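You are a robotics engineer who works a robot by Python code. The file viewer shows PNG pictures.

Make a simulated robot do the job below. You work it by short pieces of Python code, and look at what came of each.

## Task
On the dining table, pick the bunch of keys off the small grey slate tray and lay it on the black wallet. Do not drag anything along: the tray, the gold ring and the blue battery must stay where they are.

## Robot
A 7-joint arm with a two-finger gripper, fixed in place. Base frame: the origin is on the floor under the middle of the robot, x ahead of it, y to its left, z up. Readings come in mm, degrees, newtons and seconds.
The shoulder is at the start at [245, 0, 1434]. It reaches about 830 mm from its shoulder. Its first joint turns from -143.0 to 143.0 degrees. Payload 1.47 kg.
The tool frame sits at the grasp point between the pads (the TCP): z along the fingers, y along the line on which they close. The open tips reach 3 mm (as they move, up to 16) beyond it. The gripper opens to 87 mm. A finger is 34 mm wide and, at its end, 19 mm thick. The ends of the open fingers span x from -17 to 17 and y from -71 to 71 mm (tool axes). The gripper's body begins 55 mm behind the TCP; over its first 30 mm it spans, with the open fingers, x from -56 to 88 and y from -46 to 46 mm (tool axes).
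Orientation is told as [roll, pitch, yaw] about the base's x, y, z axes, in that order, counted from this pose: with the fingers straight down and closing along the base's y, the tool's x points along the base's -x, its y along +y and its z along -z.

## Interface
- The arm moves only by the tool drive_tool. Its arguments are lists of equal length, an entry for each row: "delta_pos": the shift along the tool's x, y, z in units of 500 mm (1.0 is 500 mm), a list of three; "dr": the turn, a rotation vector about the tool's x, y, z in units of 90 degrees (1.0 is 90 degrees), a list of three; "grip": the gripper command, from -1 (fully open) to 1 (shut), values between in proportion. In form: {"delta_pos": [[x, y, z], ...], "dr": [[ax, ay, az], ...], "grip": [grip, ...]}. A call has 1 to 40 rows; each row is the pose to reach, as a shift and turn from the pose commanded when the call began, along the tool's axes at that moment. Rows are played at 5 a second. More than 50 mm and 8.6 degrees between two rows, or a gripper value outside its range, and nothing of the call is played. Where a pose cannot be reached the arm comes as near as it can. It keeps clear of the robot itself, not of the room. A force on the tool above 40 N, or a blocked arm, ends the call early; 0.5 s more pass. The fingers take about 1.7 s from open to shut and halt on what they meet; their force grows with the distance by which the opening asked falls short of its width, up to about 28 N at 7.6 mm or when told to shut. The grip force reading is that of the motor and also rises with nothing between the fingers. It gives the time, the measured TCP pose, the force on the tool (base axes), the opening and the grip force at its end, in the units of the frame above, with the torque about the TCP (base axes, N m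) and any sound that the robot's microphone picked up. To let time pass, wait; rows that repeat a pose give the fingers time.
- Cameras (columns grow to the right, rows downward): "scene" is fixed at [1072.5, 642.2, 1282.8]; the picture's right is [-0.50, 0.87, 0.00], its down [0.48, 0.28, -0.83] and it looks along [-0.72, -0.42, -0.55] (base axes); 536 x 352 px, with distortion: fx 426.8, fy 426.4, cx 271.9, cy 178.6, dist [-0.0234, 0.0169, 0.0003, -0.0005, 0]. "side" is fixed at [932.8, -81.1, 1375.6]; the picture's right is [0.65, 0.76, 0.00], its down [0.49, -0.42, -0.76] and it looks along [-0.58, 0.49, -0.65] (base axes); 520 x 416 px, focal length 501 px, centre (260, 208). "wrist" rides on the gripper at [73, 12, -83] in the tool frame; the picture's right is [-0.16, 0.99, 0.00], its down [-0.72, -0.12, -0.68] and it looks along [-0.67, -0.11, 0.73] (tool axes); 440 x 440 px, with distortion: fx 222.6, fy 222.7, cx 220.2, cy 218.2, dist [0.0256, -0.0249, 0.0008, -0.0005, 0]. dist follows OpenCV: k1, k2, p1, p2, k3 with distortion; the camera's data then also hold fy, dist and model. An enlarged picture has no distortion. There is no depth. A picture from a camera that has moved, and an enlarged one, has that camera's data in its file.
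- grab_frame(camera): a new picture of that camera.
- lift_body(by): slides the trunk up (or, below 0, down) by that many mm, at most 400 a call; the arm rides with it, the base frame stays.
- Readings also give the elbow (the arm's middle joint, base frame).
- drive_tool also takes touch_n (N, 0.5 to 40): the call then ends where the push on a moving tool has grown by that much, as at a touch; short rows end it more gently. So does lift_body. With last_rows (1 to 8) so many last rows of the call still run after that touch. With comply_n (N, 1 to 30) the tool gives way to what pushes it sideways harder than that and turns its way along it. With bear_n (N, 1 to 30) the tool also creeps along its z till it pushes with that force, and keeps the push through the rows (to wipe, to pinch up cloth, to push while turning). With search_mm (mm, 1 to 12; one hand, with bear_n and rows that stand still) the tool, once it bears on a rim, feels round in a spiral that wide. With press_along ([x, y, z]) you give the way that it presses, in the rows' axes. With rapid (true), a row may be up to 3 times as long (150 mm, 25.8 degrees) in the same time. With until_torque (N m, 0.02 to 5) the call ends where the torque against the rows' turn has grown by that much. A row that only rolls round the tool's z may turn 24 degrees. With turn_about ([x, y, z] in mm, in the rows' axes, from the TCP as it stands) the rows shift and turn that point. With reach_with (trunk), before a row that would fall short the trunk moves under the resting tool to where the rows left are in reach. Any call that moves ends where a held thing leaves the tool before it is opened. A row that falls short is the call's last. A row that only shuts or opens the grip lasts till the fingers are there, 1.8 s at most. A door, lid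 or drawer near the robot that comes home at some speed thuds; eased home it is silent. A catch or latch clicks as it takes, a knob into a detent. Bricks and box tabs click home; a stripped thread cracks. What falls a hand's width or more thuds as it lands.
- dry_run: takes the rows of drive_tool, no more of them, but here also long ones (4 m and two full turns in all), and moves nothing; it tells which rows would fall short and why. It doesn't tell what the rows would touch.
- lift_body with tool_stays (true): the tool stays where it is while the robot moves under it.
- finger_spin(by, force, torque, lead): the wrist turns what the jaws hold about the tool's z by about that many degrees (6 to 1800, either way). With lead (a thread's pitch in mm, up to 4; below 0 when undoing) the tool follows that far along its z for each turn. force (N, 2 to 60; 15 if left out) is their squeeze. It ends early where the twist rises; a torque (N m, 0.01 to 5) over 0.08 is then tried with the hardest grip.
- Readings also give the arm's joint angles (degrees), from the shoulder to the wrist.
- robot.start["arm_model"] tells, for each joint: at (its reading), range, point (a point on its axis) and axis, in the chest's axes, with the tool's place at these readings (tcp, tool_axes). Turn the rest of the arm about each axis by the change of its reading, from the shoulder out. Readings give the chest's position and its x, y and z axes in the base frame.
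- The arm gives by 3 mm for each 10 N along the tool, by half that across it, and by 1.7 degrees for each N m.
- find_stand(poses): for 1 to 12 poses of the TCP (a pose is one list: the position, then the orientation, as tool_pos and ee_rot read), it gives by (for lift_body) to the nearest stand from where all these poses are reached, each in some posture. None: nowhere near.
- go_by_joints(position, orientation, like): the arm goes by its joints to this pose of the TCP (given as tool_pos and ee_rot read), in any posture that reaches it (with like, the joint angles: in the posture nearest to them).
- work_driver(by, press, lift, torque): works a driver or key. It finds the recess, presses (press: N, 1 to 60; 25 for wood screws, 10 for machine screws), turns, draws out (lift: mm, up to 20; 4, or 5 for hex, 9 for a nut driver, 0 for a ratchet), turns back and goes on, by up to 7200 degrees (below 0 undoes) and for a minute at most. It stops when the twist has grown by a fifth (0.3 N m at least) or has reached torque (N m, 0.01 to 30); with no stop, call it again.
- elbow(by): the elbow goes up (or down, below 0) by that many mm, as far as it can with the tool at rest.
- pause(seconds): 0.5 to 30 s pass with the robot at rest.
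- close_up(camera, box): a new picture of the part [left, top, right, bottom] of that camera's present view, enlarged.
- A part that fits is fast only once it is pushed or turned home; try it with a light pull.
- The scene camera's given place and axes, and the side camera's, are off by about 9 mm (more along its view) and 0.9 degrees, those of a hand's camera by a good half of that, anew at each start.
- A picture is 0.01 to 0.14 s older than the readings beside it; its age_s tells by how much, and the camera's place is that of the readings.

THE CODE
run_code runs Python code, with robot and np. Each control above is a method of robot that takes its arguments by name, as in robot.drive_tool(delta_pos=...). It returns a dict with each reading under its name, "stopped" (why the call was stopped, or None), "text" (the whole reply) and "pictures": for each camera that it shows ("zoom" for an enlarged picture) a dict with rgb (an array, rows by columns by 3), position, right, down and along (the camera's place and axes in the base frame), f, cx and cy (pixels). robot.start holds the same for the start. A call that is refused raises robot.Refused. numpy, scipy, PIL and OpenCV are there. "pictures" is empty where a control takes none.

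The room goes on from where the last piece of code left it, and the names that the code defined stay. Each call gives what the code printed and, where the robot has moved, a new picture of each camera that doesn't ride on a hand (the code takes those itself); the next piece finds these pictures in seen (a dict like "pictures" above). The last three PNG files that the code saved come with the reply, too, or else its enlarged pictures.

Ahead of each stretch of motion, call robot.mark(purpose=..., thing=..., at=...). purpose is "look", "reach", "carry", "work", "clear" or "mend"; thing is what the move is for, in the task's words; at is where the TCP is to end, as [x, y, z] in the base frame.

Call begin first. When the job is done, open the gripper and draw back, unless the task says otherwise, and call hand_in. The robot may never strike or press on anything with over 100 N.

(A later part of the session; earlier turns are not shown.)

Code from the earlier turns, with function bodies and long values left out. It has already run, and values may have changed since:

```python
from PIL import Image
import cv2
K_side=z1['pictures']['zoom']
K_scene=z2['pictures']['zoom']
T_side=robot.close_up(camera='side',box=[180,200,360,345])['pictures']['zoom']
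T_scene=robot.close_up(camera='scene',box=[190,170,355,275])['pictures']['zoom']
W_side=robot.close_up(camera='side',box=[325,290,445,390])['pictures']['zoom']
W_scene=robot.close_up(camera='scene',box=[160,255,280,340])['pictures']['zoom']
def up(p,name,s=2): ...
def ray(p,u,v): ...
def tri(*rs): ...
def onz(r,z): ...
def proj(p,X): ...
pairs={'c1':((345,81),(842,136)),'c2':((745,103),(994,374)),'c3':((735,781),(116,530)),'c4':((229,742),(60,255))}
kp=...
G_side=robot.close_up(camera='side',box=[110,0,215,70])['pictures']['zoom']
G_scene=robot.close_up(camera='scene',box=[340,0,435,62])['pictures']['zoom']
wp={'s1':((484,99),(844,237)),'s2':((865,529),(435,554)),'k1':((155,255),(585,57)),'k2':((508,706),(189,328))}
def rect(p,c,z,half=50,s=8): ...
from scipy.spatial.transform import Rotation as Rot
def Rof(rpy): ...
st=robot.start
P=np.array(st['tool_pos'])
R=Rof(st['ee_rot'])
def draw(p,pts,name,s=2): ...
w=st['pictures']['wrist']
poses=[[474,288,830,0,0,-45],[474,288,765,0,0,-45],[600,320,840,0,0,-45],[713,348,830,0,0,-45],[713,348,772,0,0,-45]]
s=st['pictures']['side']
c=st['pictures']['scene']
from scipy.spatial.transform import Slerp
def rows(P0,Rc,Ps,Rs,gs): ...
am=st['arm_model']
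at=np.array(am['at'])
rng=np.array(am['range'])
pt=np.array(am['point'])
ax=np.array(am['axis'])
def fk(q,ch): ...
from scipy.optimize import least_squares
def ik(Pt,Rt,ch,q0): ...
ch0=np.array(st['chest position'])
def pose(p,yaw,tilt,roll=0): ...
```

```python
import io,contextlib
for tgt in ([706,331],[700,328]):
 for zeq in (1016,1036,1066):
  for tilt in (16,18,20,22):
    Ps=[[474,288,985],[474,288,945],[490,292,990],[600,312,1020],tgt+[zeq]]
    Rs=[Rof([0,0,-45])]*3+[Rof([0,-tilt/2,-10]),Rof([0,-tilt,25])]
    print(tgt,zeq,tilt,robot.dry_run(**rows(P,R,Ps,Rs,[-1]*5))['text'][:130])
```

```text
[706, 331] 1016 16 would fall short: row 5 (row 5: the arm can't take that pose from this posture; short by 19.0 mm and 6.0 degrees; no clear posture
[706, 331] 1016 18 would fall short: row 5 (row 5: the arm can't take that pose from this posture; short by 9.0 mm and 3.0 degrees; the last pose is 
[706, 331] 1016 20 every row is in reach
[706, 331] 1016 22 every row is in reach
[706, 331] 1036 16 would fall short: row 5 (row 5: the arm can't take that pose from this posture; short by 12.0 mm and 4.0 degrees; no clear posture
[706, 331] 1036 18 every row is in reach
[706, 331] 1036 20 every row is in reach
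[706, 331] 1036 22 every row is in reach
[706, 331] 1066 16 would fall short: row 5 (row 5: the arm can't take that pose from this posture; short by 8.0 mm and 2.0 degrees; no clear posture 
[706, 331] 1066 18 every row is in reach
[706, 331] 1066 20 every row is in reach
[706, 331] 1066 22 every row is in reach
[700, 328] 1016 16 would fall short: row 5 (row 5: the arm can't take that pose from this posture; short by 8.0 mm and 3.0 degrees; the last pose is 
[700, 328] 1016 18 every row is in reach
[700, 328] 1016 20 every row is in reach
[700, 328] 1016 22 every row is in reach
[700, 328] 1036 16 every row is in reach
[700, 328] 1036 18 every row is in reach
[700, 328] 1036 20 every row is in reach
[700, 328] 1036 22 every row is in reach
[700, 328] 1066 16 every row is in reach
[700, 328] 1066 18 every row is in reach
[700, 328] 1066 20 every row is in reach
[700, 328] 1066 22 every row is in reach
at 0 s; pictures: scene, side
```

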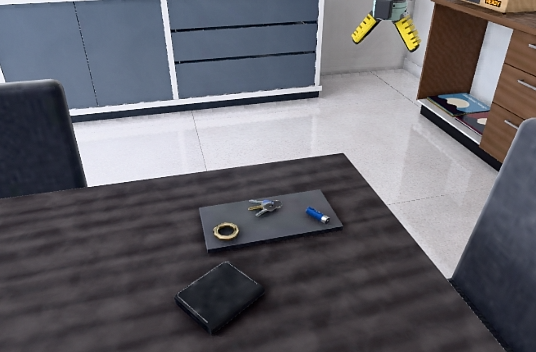

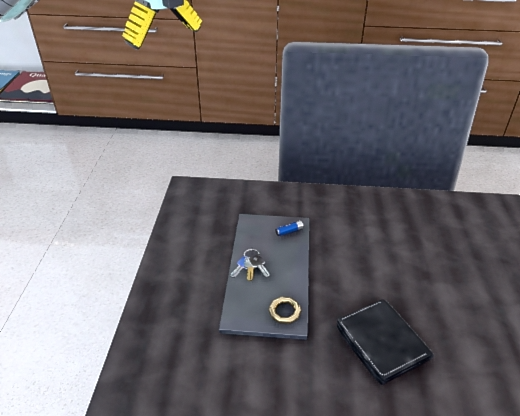

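```python
def ease(n):
    t=np.arange(1,n+1)/n;return t*t*(3-2*t)
def gw(wd): return 1-2*wd/87
S=np.array([245,0.])
goal=np.array([474,288,980.])
a0,a1=[np.arctan2(p[1],p[0]-245) for p in (P,goal)];r0,r1=[np.hypot(p[1],p[0]-245) for p in (P,goal)]
e=ease(14)
Ps=[[245+(r0+(r1-r0)*t)*np.cos(a0+(a1-a0)*t),(r0+(r1-r0)*t)*np.sin(a0+(a1-a0)*t),P[2]+(goal[2]-P[2])*min(1,t*1.5)] for t in e]
Rs=[Rof([0,0,-45*t]) for t in e];gs=[-1+(gw(48)+1)*t for t in e]
rw=rows(P,R,Ps,Rs,gs)
d=robot.dry_run(**rw)['text'];print(d)
if d.startswith('every'):
    robot.mark(purpose='reach',thing='bunch of keys',at=[474,288,805])
    r=robot.drive_tool(**rw);print(r['text'])
    if r['stopped'] is None and np.linalg.norm(np.array(r['tool_pos'])-goal)<8:
        r=robot.lift_body(by=-175);print(r['text'])
```

```text
every row is in reach
time: 3.2
tool_pos: [476.1, 287.3, 978.7]
ee_rot: [0.0, 0.3, -44.7]
contact_force: [-0.9, 0.0, -0.3]
ft_torque: [-0.02, -0.02, -0.01]
width: 50.1
gripper_force: 3.9
joint angles: [-29.6, 9.3, -29.0, 23.1, -58.7, -39.7, 72.3]
elbow: [331.6, 212.1, 1161.9]
joints allow a turn about the tool's z of: [100.0, -240.0]
trunk travel left (down, up): [-724.0, 516.0]
chest position: [0.3, 1.9, 1349.0]
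chest axes: [[1.0, 0.0, 0.0001], [0.0, 1.0, 0.0], [-0.0001, 0.0, 1.0]]
time: 6.4
tool_pos: [475.2, 287.6, 805.1]
ee_rot: [0.1, 0.3, -44.7]
contact_force: [-1.0, 0.5, 0.0]
ft_torque: [-0.01, 0.04, 0.0]
width: 50.1
gripper_force: 4.4
joint angles: [-27.8, 9.2, -30.8, 22.7, -61.6, -39.3, 71.9]
elbow: [333.5, 213.3, 988.5]
trunk travel left (down, up): [-549.0, 691.0]
chest position: [-0.7, -0.4, 1172.0]
chest axes: [[1.0, 0.0, 0.0], [0.0, 1.0, 0.0], [0.0, 0.0, 1.0]]
at 6 s; pictures: scene, side
```

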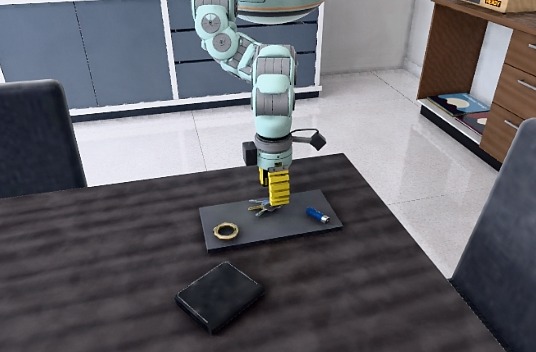

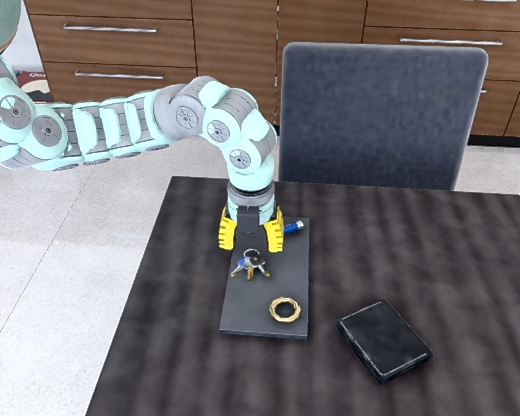

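```python
P1=np.array(r['tool_pos']);R1=Rof(r['ee_rot'])
H_side=robot.close_up(camera='side',box=[205,210,297,284])['pictures']['zoom']
H_scene=robot.close_up(camera='scene',box=[228,160,318,220])['pictures']['zoom']
H_w=robot.grab_frame(camera='wrist')['pictures']['wrist']
H_wz=robot.close_up(camera='wrist',box=[110,60,330,280])['pictures']['zoom']
pts=[P1+R1@np.array(q) for q in [(0,0,0),(0,0,14),(17,31,13),(-17,31,13),(17,-31,13),(-17,-31,13)]]
kpts=[tri(ray(K_side,*a),ray(K_scene,*b))[0] for a,b in kp.values()]
draw(H_side,pts,'a.png');draw(H_scene,pts,'b.png');draw(H_wz,pts+kpts,'c.png')
```

```text
at 6 s; pictures: a.png, b.png, c.png
```

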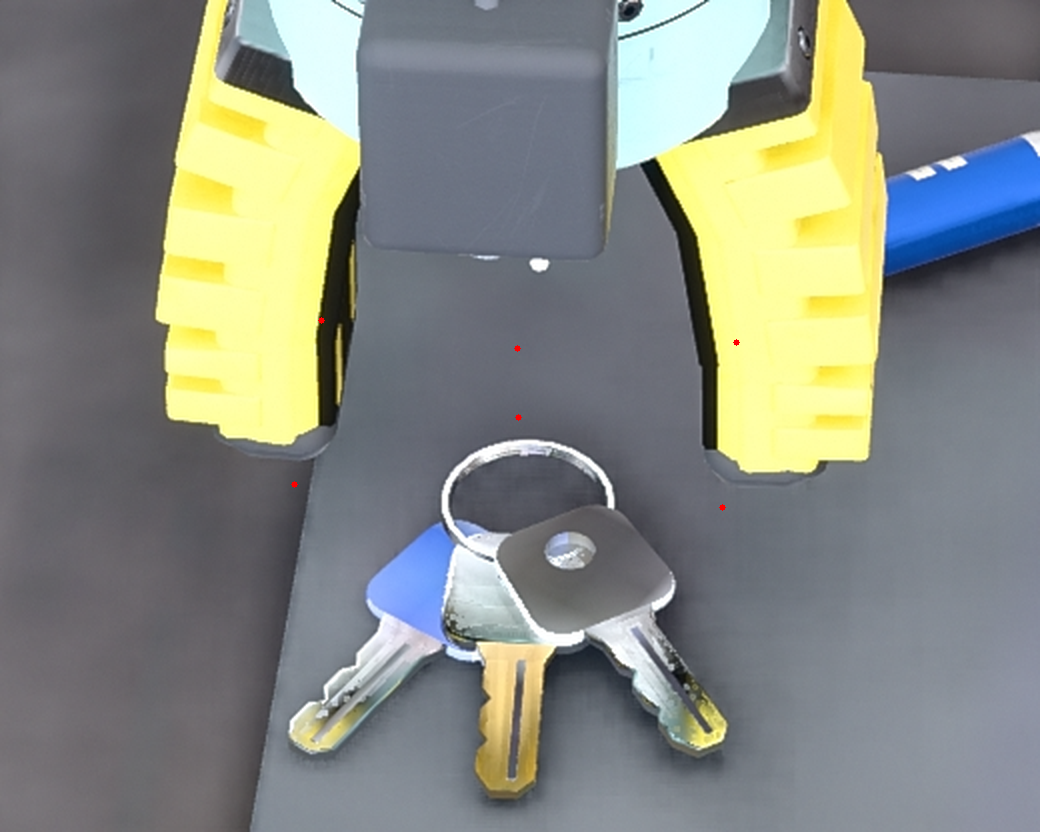

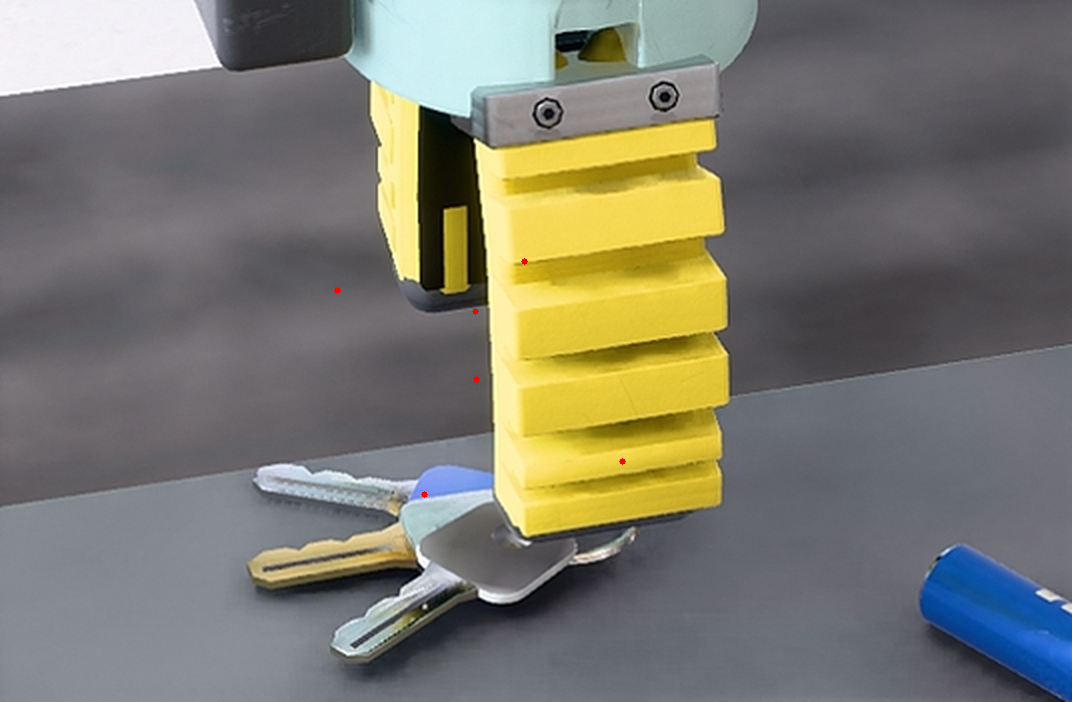

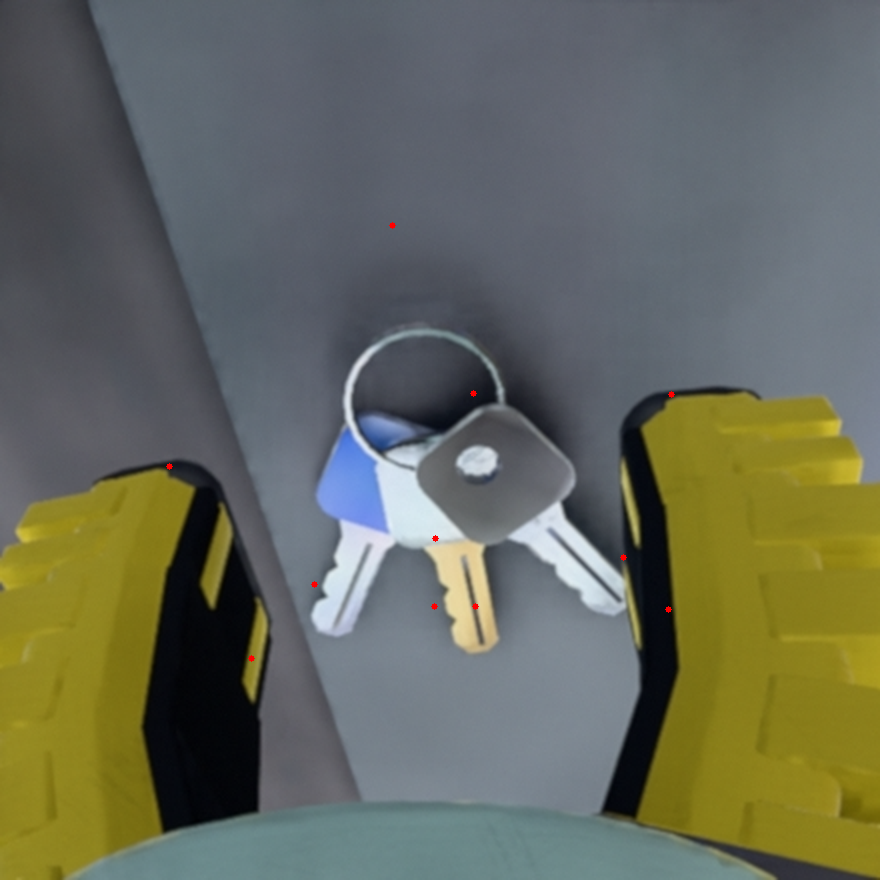

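```python
obs=[] # (cam,pic,Rtool,kind,id,uv)
def addw(name,cam,pic,uv,Rt=None,sig=1.0): obs.append((cam,pic,Rt,'w',name,np.array(uv,float),sig))
def addg(name,sg,Pt,Rt,cam,pic,uv,sig=1.0): obs.append((cam,pic,Rt,'g',(name,np.array(sg),Pt),np.array(uv,float),sig))
h=lambda a:(a[0]/2,a[1]/2)
for k,(a,b) in pairs.items(): addw(k,'side',T_side,h(a));addw(k,'scene',T_scene,h(b))
for k,(a,b) in wp.items(): addw(k,'side',W_side,h(a));addw(k,'scene',W_scene,h(b))
k3={'hole':((570,550),None,(478,464),(307,165)),'gslot':((511,779),(262,569),(482,645),None),'bslot':((711,730),(352,646),(619,603),None),'gslot0':((519,662),(391,549),(464,555),None)}
for k,(a,b,cw,ks) in k3.items():
    addw(k,'side',H_side,h(a));addw(k,'wrist',H_wz,h(cw),R1)
    if b: addw(k,'scene',H_scene,h(b))
    if ks: addw(k,'scene',K_scene,ks)
addw('c1','wrist',w,(451/2,440/2),R,2);addw('c2','wrist',w,(535/2,487/2),R,2)
addw('tc','wrist',w,(387/2,247/2),R,2);addw('tc','side',s,(172,176.5),sig=2);addw('tc','scene',c,(344,153),sig=2)
addg('rib',(-1,-1,1),P1,R1,'side',H_side,h((167,417)));addg('rib',(-1,1,1),P1,R1,'side',H_side,h((868,460)))
addg('rib',(-1,1,1),P1,R1,'scene',H_scene,h((527,537)));addg('rib',(1,1,1),P1,R1,'scene',H_scene,h((721,503)))
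addg('rib',(1,1,1),P1,R1,'wrist',H_wz,h((828,398)));addg('rib',(1,-1,1),P1,R1,'wrist',H_wz,h((25,503)))
addg('pad',(-1,-1,1),P1,R1,'side',H_side,h((334,427)));addg('pad',(-1,1,1),P1,R1,'side',H_side,h((703,449)))
addg('pad',(1,1,1),P1,R1,'wrist',H_wz,h((624,432)),2);addg('pad',(1,-1,1),P1,R1,'wrist',H_wz,h((211,488)),2)
addg('pad',(-1,-1,1),P1,R1,'scene',H_scene,h((424,290)))
addg('rib0',(1,-1,1),P,R,'side',G_side,h((121,352)),2);addg('rib0',(-1,1,1),P,R,'side',G_side,h((911,208)),2)
addg('rib0',(1,1,1),P,R,'scene',G_scene,h((917,463)),2);addg('rib0',(-1,-1,1),P,R,'scene',G_scene,h((127,403)),2)
addg('rib0',(1,1,1),P,R,'wrist',w,h((793,350)),2);addg('rib0',(1,-1,1),P,R,'wrist',w,h((104,438)),2)
cams=['side','scene','wrist']
def fix(cam,pic,cp,Rt=None):
    i=cams.index(cam);dp=cp[6*i:6*i+3];dr=cp[6*i+3:6*i+6]
    if cam=='wrist': dp=Rt@dp;dr=Rt@dr
    Q=Rot.from_rotvec(dr,degrees=True).as_matrix();q=dict(pic)
    q['position']=pic['position']+dp
    for k in('right','down','along'):q[k]=Q@pic[k]
    return q
def solve():
    wn=sorted({o[4] for o in obs if o[3]=='w'});gn=sorted({o[4][0] for o in obs if o[3]=='g'})
    x0=np.r_[np.zeros(18),np.concatenate([tri(*[ray(o[1],*o[5]) for o in obs if o[3]=='w' and o[4]==n])[0] for n in wn]),np.tile([15,45,5.],len(gn))]
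    def f(x):
        out=[]
        for cam,pic,Rt,kind,idd,uv,sig in obs:
            if kind=='w': j=18+3*wn.index(idd);X=x[j:j+3]
            else: j=18+3*len(wn)+3*gn.index(idd[0]);X=idd[2]+Rt@(x[j:j+3]*idd[1])
            f0={'side':501,'scene':427,'wrist':222}[cam]
            out+=list((proj(fix(cam,pic,x,Rt),X)-uv)*f0/pic['f']/0.35/sig)
        return np.r_[out,x[:18]/np.array([6,6,6,.55,.55,.55]*2+[3,3,3,.35,.35,.35])]
    so=least_squares(f,x0,loss='soft_l1');x=so.x
    return x[:18],{n:x[18+3*i:21+3*i] for i,n in enumerate(wn+gn)},so.fun
cp,pts3,res=solve()
print(cp.reshape(3,6));
for k,v in pts3.items():print(k,v)
for o,rr in zip(obs,res[:-18].reshape(-1,2)):
    if np.abs(rr).max()>1.5:print(o[0],o[4] if o[3]=='w' else o[4][:2],rr)
zt=np.mean([pts3[k][2] for k in('c1','c2','c3','c4')]);print(zt)
Image.fromarray(rect(fix('side',K_side,cp),[485,275],zt+4.5)).save('a.png')
Image.fromarray(rect(fix('wrist',H_wz,cp,R1),[485,275],zt+4.5)).save('b.png')
F=robot.close_up(camera='scene',box=[252,170,282,190])['pictures']['zoom'];up(F,'c.png')
```

```text
[[-2.5 -0.7 -6.5  0.1 -0.4  0.3]
 [ 6.  -7.  -2.9 -0.   0.   0.2]
 [ 2.8  1.  -2.2  0.1 -0.  -0.4]]
bslot [525.2 280.1 761.4]
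c1 [371.6 343.5 752.7]
c2 [462.9 434.8 753.7]
c3 [646.8 251.7 754.1]
c4 [555.4 160.3 754.2]
gslot [512.5 254.  759. ]
gslot0 [495.8 269.6 758.4]
hole [484.8 287.9 761. ]
k1 [663.6 303.3 764.1]
k2 [760.9 281.  765.3]
s1 [678.4 375.4 764.1]
s2 [778.2 352.5 765.1]
tc [172.2 320.9 736.1]
pad [13.9 26.9 13.8]
rib [16.7 50.5 11. ]
rib0 [15.9 74.  -9.1]
wrist ('rib0', array([1, 1, 1])) [1.7 0.5]
wrist ('rib0', array([ 1, -1,  1])) [ 0.7 -2.1]
753.643721869717
at 6 s; pictures: a.png, b.png, c.png
```

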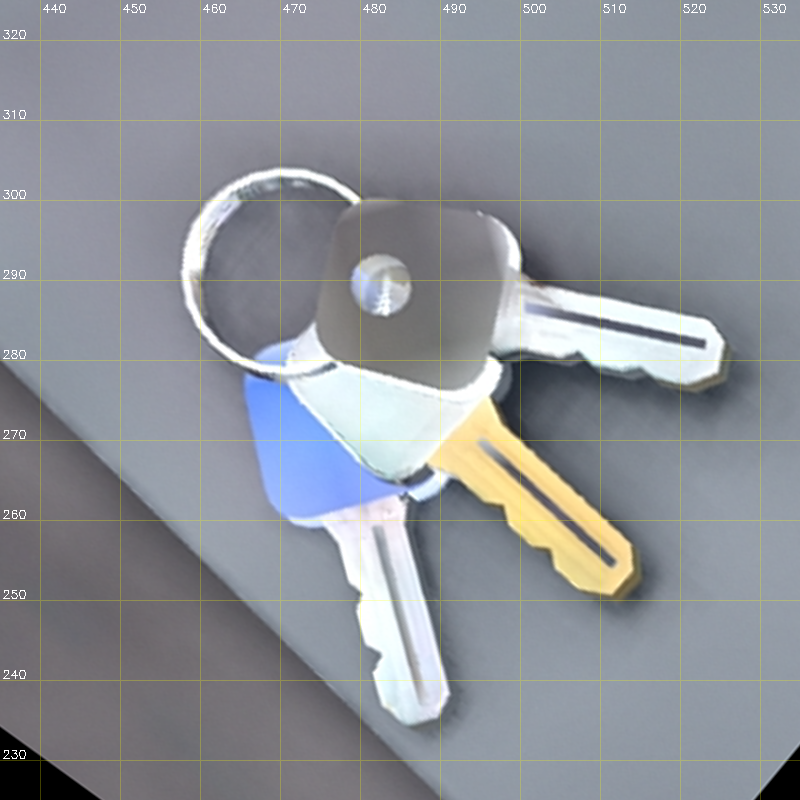

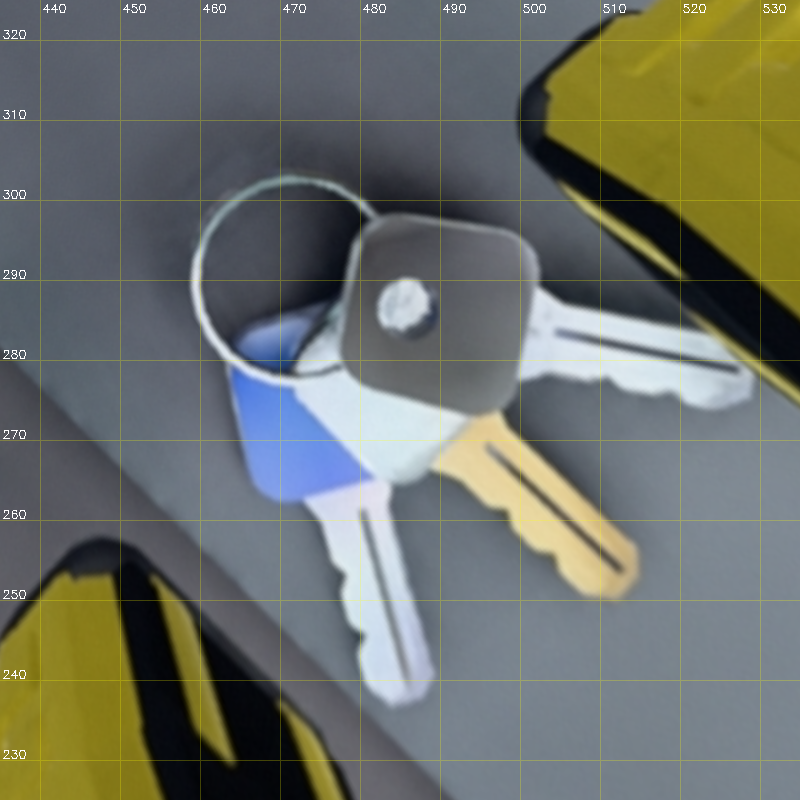

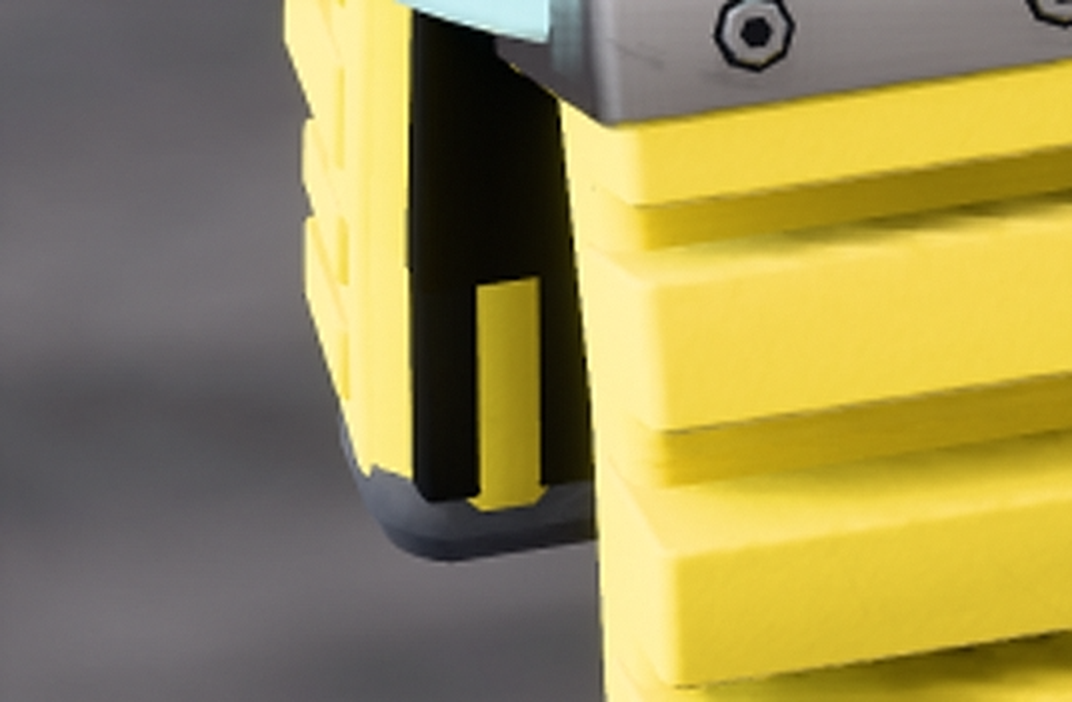

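```python
Pc=np.array([474,288,805.]);Rc=Rof([0,0,-45]);gc=gw(48)
def move(Pt,rpy,n,g=None,lin=False,dry=False,**kw):
    global Pc,Rc,gc
    Pt=np.array(Pt,float);Rt=Rof(rpy);g=gc if g is None else g
    e=np.arange(1,n+1)/n if lin else ease(n)
    sl=Slerp([0,1],Rot.from_matrix([Rc,Rt]))
    rw=rows(Pc,Rc,[Pc+(Pt-Pc)*t for t in e],sl(np.clip(e,0,1)).as_matrix(),[gc+(g-gc)*t for t in e])
    if dry: return robot.dry_run(**rw)['text']
    r=robot.drive_tool(**rw,**kw);Pc,Rc,gc=Pt,Rt,g
    print(r['stopped']);print(r['text']);return r
robot.mark(purpose='reach',thing='bunch of keys',at=[482,281,769])
r=move([481.8,281.1,778],[1.5,0,-43.5],5)
def looks(r,sb=[205,220,297,294],cb=[228,170,318,230]):
    global L_side,L_scene,L_w
    L_side=robot.close_up(camera='side',box=sb)['pictures']['zoom']
    L_scene=robot.close_up(camera='scene',box=cb)['pictures']['zoom']
    L_w=robot.close_up(camera='wrist',box=[110,80,330,300])['pictures']['zoom']
    up(L_side,'a.png');up(L_scene,'b.png');up(L_w,'c.png')
looks(r)
```

```text
None
time: 7.7
tool_pos: [482.9, 281.3, 778.0]
ee_rot: [1.4, 0.4, -43.6]
contact_force: [-0.1, -0.2, -0.2]
ft_torque: [0.01, -0.02, 0.04]
width: 50.1
gripper_force: 4.4
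joint angles: [-24.8, 7.9, -30.0, 22.1, -58.4, -37.2, 70.2]
elbow: [337.7, 204.8, 971.0]
joints allow a turn about the tool's z of: [100.0, -240.0]
trunk travel left (down, up): [-549.0, 691.0]
chest position: [-0.7, -0.4, 1172.0]
chest axes: [[1.0, 0.0, 0.0], [0.0, 1.0, 0.0], [0.0, 0.0, 1.0]]
at 8 s; pictures: scene, side, a.png, b.png, c.png
```

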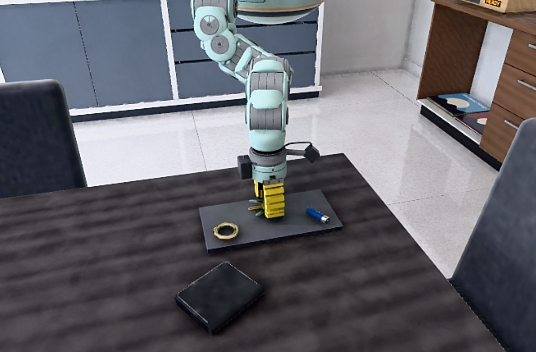

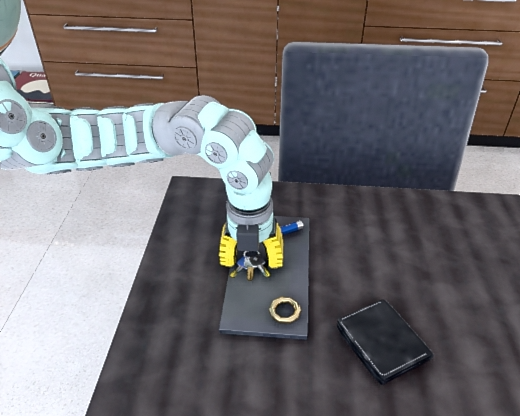

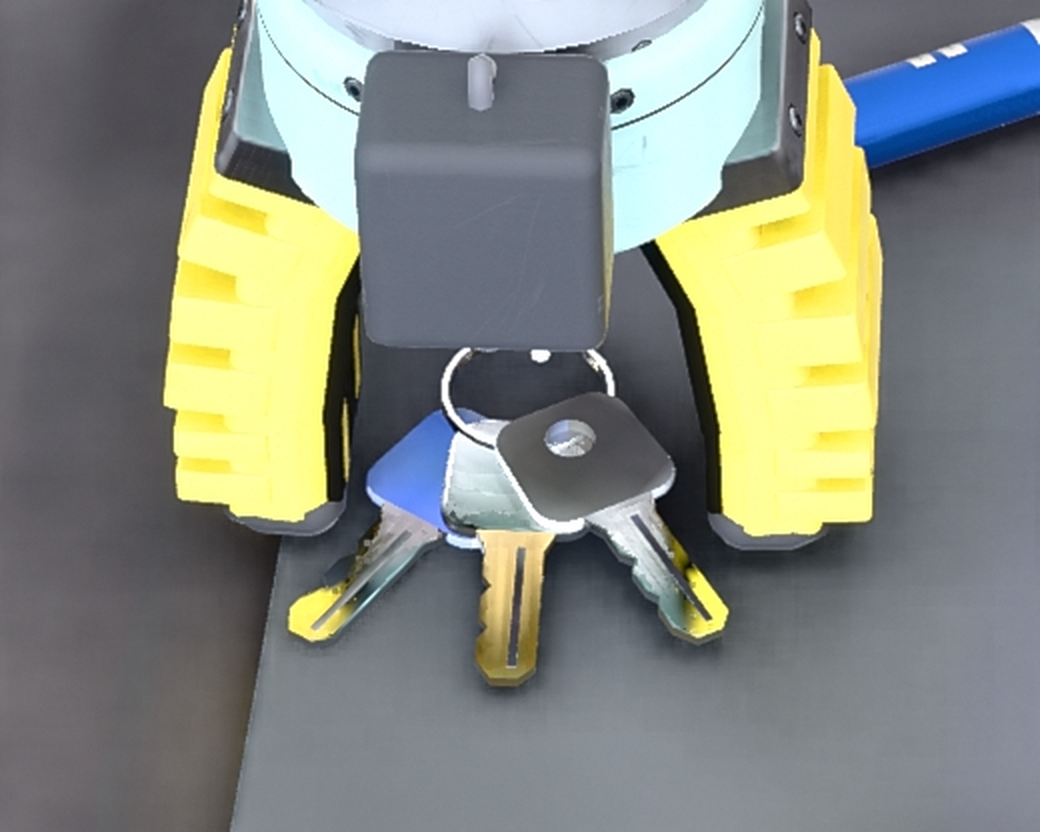

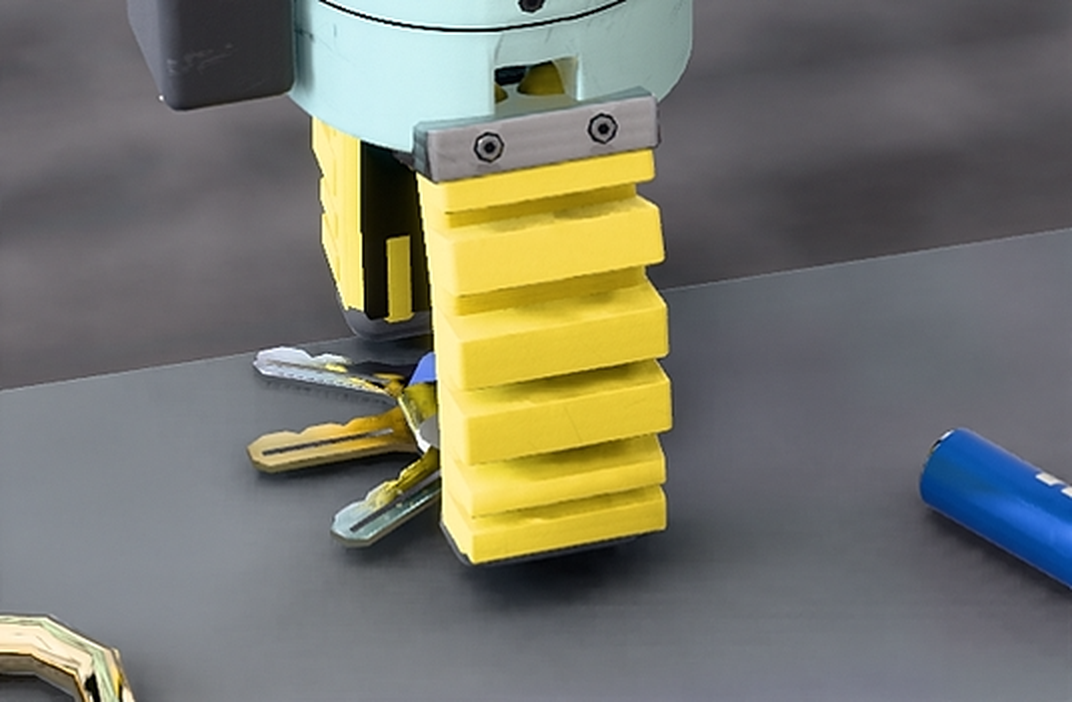

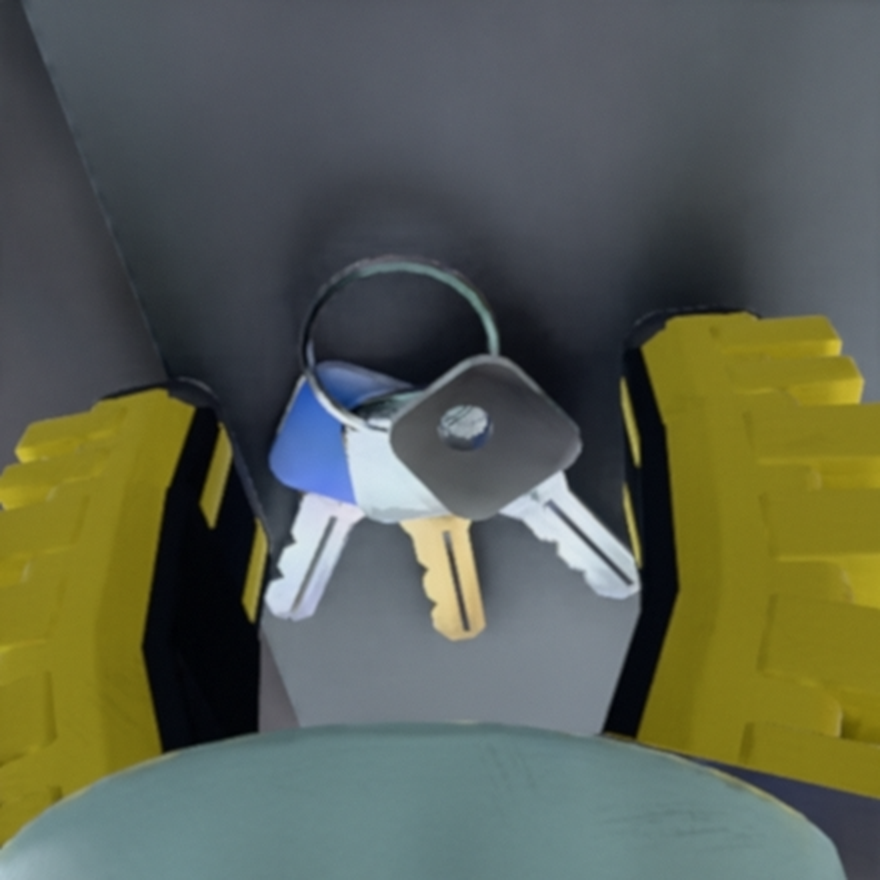

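```python
r=move([480.8,280.8,766],[1.5,0,-43.5],12,lin=True,touch_n=2)
looks(r)
```

```text
stopped in row 3: the force on the tool changed by as much as was asked; the commanded pose now lies on the row's line, as far along as the tool got
time: 8.8
tool_pos: [481.9, 280.4, 776.3]
ee_rot: [1.3, 0.4, -43.6]
contact_force: [0.8, -0.4, 0.5]
ft_torque: [0.01, -0.01, 0.0]
width: 50.1
gripper_force: 3.6
joint angles: [-25.0, 7.8, -29.9, 22.2, -58.5, -37.2, 70.2]
elbow: [337.5, 204.1, 971.2]
joints allow a turn about the tool's z of: [100.0, -240.0]
trunk travel left (down, up): [-547.0, 693.0]
chest position: [-0.7, -0.4, 1172.0]
chest axes: [[1.0, 0.0, 0.0], [0.0, 1.0, 0.0], [0.0, 0.0, 1.0]]
stopped in row 3: the force on the tool changed by as much as was asked; the commanded pose now lies on the row's line, as far along as the tool got
at 9 s; pictures: scene, side, a.png, b.png, c.png
```

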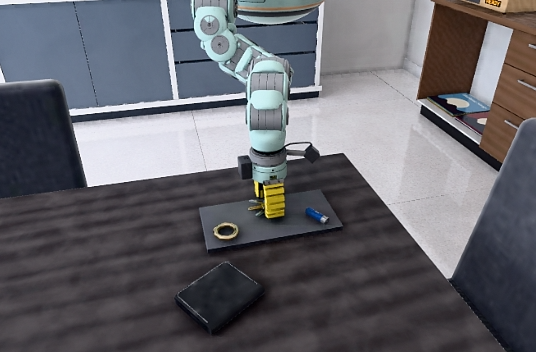

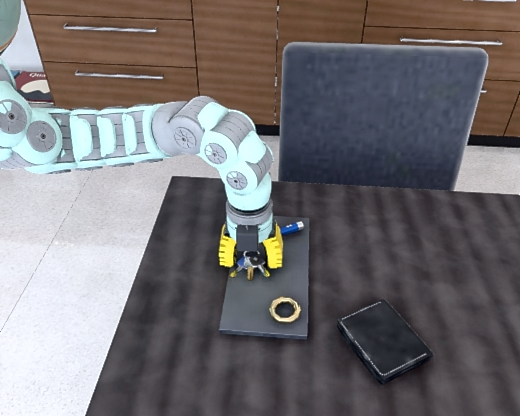

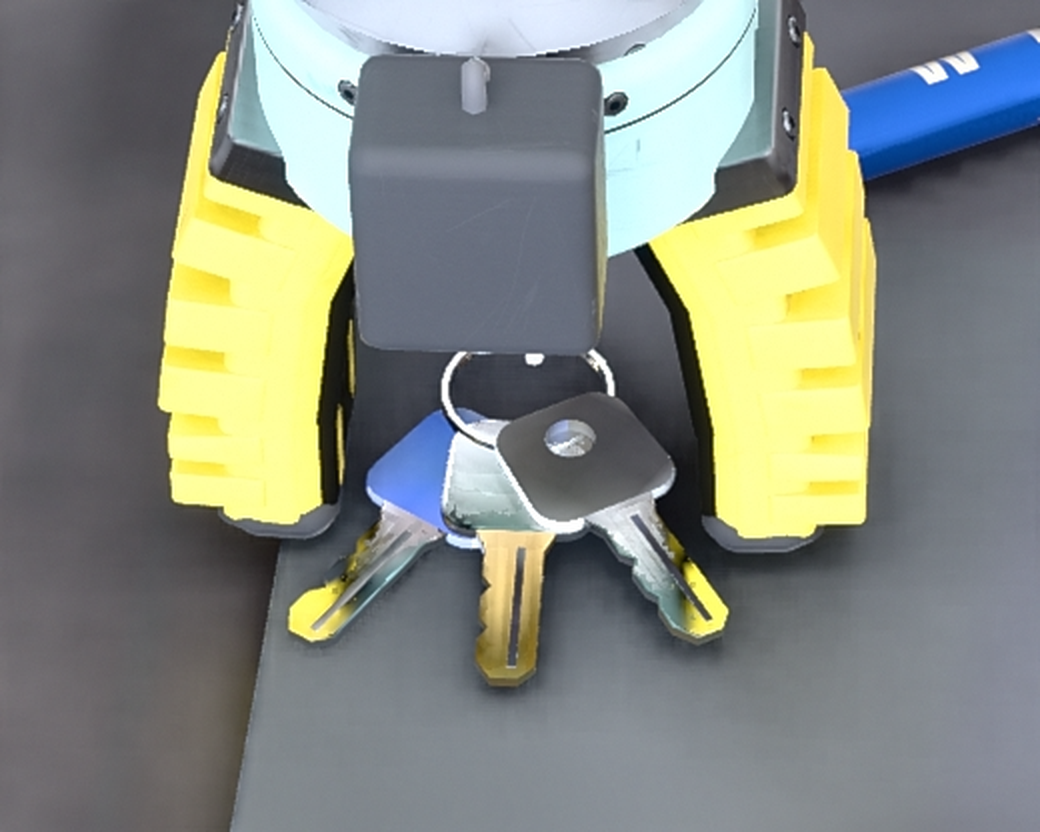

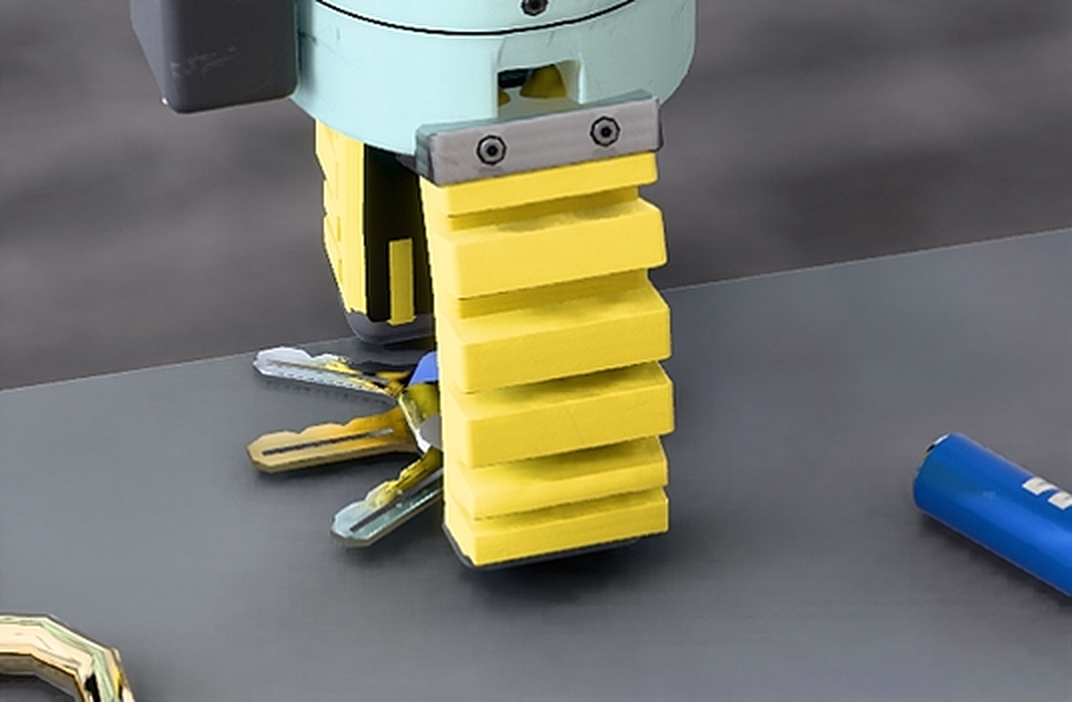

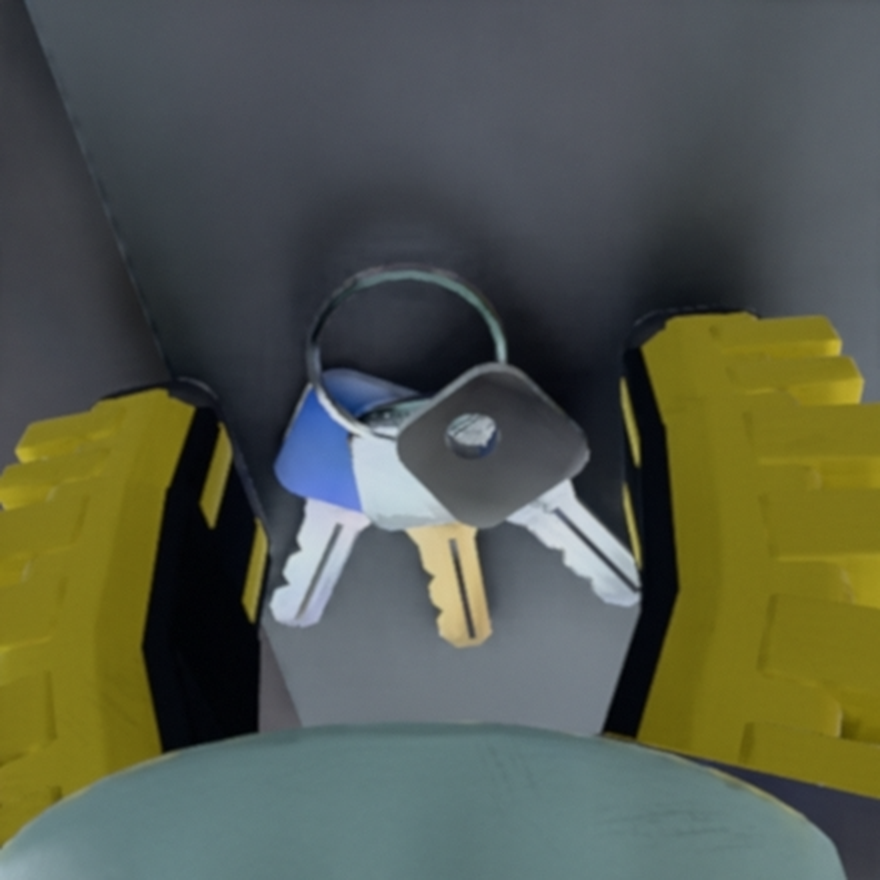

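```python
P2=np.array(r['tool_pos']);R2=Rof(r['ee_rot'])
addw('hole','wrist',L_w,h((473,436)),R2);addw('gslot','wrist',L_w,h((473,637)),R2);addw('gslot0','wrist',L_w,h((452,538)),R2)
addg('rib',(-1,-1,1),P2,R2,'side',L_side,h((172,502)));addg('rib',(-1,1,1),P2,R2,'side',L_side,h((865,523)))
addg('rib',(-1,1,1),P2,R2,'scene',L_scene,h((475,565)));addg('rib',(1,1,1),P2,R2,'scene',L_scene,h((668,531)))
addg('pad',(-1,-1,1),P2,R2,'side',L_side,h((337,503)));addg('pad',(-1,1,1),P2,R2,'side',L_side,h((702,515)))
addg('pad',(-1,-1,1),P2,R2,'scene',L_scene,h((370,321)))
addw('uslot','side',L_side,h((314,628)));addw('uslot','wrist',L_w,h((303,617)),R2);addw('uslot','wrist',H_wz,h((337,626)),R1)
cp,pts3,res=solve()
print(cp.reshape(3,6))
for k,v in pts3.items():print(k,v, R2.T@(v-P2) if v[2]>100 else '')
print(np.abs(res).max())
T2=robot.close_up(camera='side',box=[180,200,360,345]);print(T2['text']);T2=T2['pictures']['zoom']
T3=robot.close_up(camera='scene',box=[190,170,355,275])['pictures']['zoom']
Image.fromarray(np.vstack([cv2.addWeighted(T2['rgb'],.5,T_side['rgb'],.5,0)])).resize((1040,832)).save('a.png')
Image.fromarray(np.vstack([cv2.addWeighted(T3['rgb'],.5,T_scene['rgb'],.5,0)])).resize((1072,702)).save('b.png')
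im=rect(fix('side',K_side,cp),[485,275],761)
for sy in(-1,1):
    q=[P2+R2@np.array(a) for a in[(17,25*sy,16),(-17,25*sy,16),(-17,44*sy,16),(17,44*sy,16)]]
    cv2.polylines(im,[np.array([[(a[0]-485)*8+400,-(a[1]-275)*8+400] for a in q],np.int32)],True,(255,0,0),1);print(np.array(q)[:,2])
Image.fromarray(im).save('c.png')
```

```text
[[-0.8 -0.5 -4.4 -0.  -0.4  0.3]
 [ 8.4 -6.4 -3.  -0.   0.1  0.2]
 [ 3.   1.  -2.2  0.1  0.2 -0.4]]
bslot [525.4 280.  760.2] [-31.9  29.4  16.6]
c1 [370.9 343.6 751. ] [123.8 -31.4  25.4]
c2 [462.6 435.2 752. ] [120.6  98.2  27.4]
c3 [647.3 251.6 752.6] [-139.9   92.7   24.8]
c4 [555.5 159.8 752.7] [-136.6  -37.1   21.8]
gslot [512.6 254.  757.4] [-40.6   1.6  18.6]
gslot0 [495.8 269.6 756.9] [-17.7   1.3  19.3]
hole [484.9 287.9 759.5] [ 2.9  7.1 17. ]
k1 [664.2 303.3 762.7] [-116.3  142.    16. ]
k2 [761.9 281.  763.9] [-202.5  193.3   15.3]
s1 [679.1 375.6 762.7] [-77.2 204.6  17.7]
s2 [779.3 352.6 763.7] [-165.6  257.1   17.3]
tc [171.  320.9 734.7] [ 252.7 -186.    39.2]
uslot [487.3 238.4 754.8] [-33.  -27.2  20.6]
pad [13.9 27.  14.9] 
rib [16.7 50.9 12. ] 
rib0 [16.4 73.8 -9.1] 
1.8483547255956874
2.87 times; it has an f, cx and cy of its own
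[759.9 759.6 759.2 759.4]
[761.  760.8 761.2 761.4]
at 9 s; pictures: a.png, b.png, c.png
```

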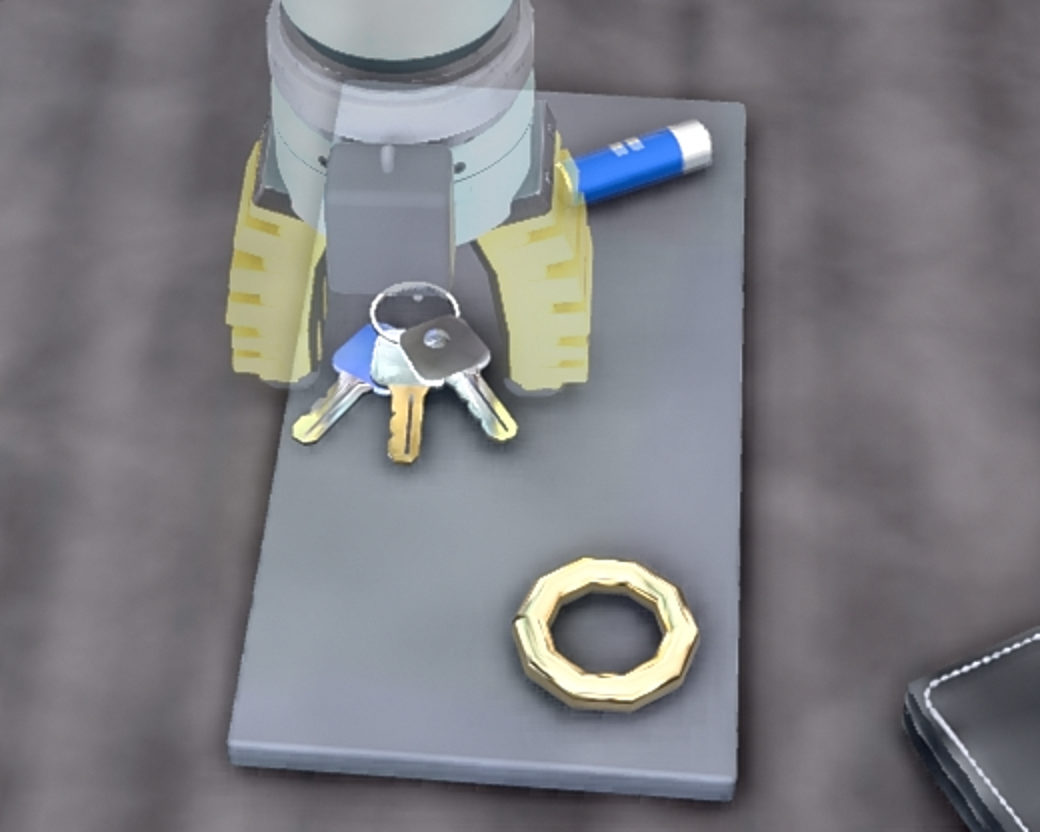

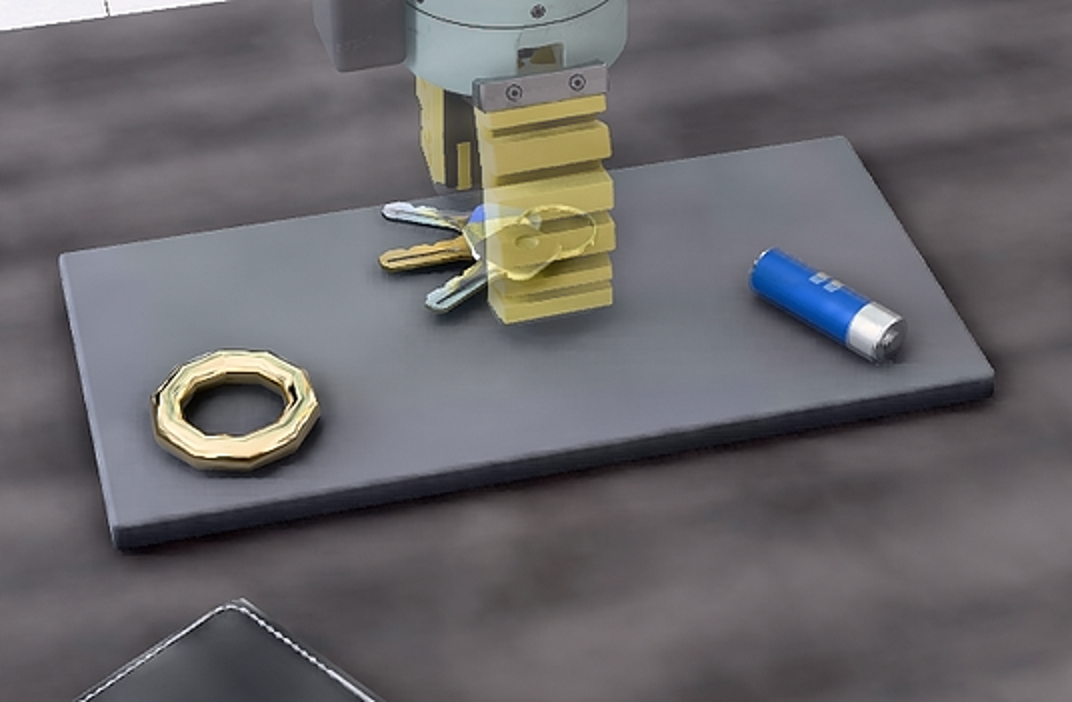

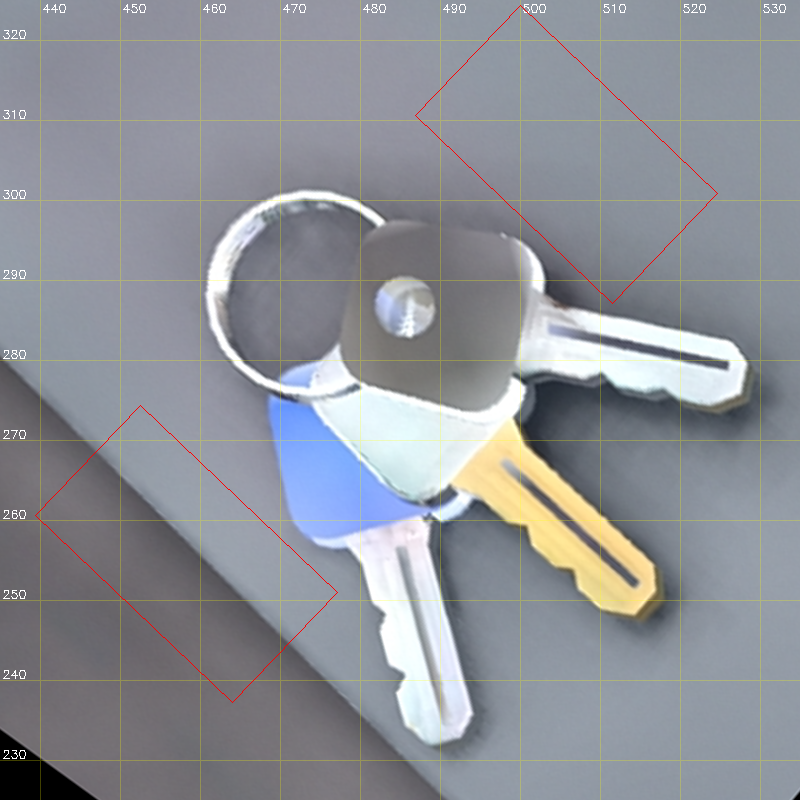

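```python
r=robot.pause(seconds=0.6);print(r['text'])
B=robot.close_up(camera='scene',box=[228,170,318,230])['pictures']['zoom']
Image.fromarray(cv2.addWeighted(B['rgb'],.5,L_scene['rgb'],.5,0)).resize((1072,702)).save('a.png')
```

```text
time: 9.6
tool_pos: [481.9, 280.4, 776.3]
ee_rot: [1.3, 0.4, -43.6]
contact_force: [0.4, -0.1, 0.6]
mean force: [-0.23, -0.22, 0.26]
ft_torque: [-0.04, 0.01, 0.03]
width: 50.1
gripper_force: 4.1
joint angles: [-25.0, 7.8, -29.9, 22.2, -58.5, -37.2, 70.2]
elbow: [337.5, 204.1, 971.2]
trunk travel left (down, up): [-547.0, 693.0]
chest position: [-0.7, -0.4, 1172.0]
chest axes: [[1.0, 0.0, 0.0], [0.0, 1.0, 0.0], [0.0, 0.0, 1.0]]
at 10 s; pictures: scene, side, a.png
```

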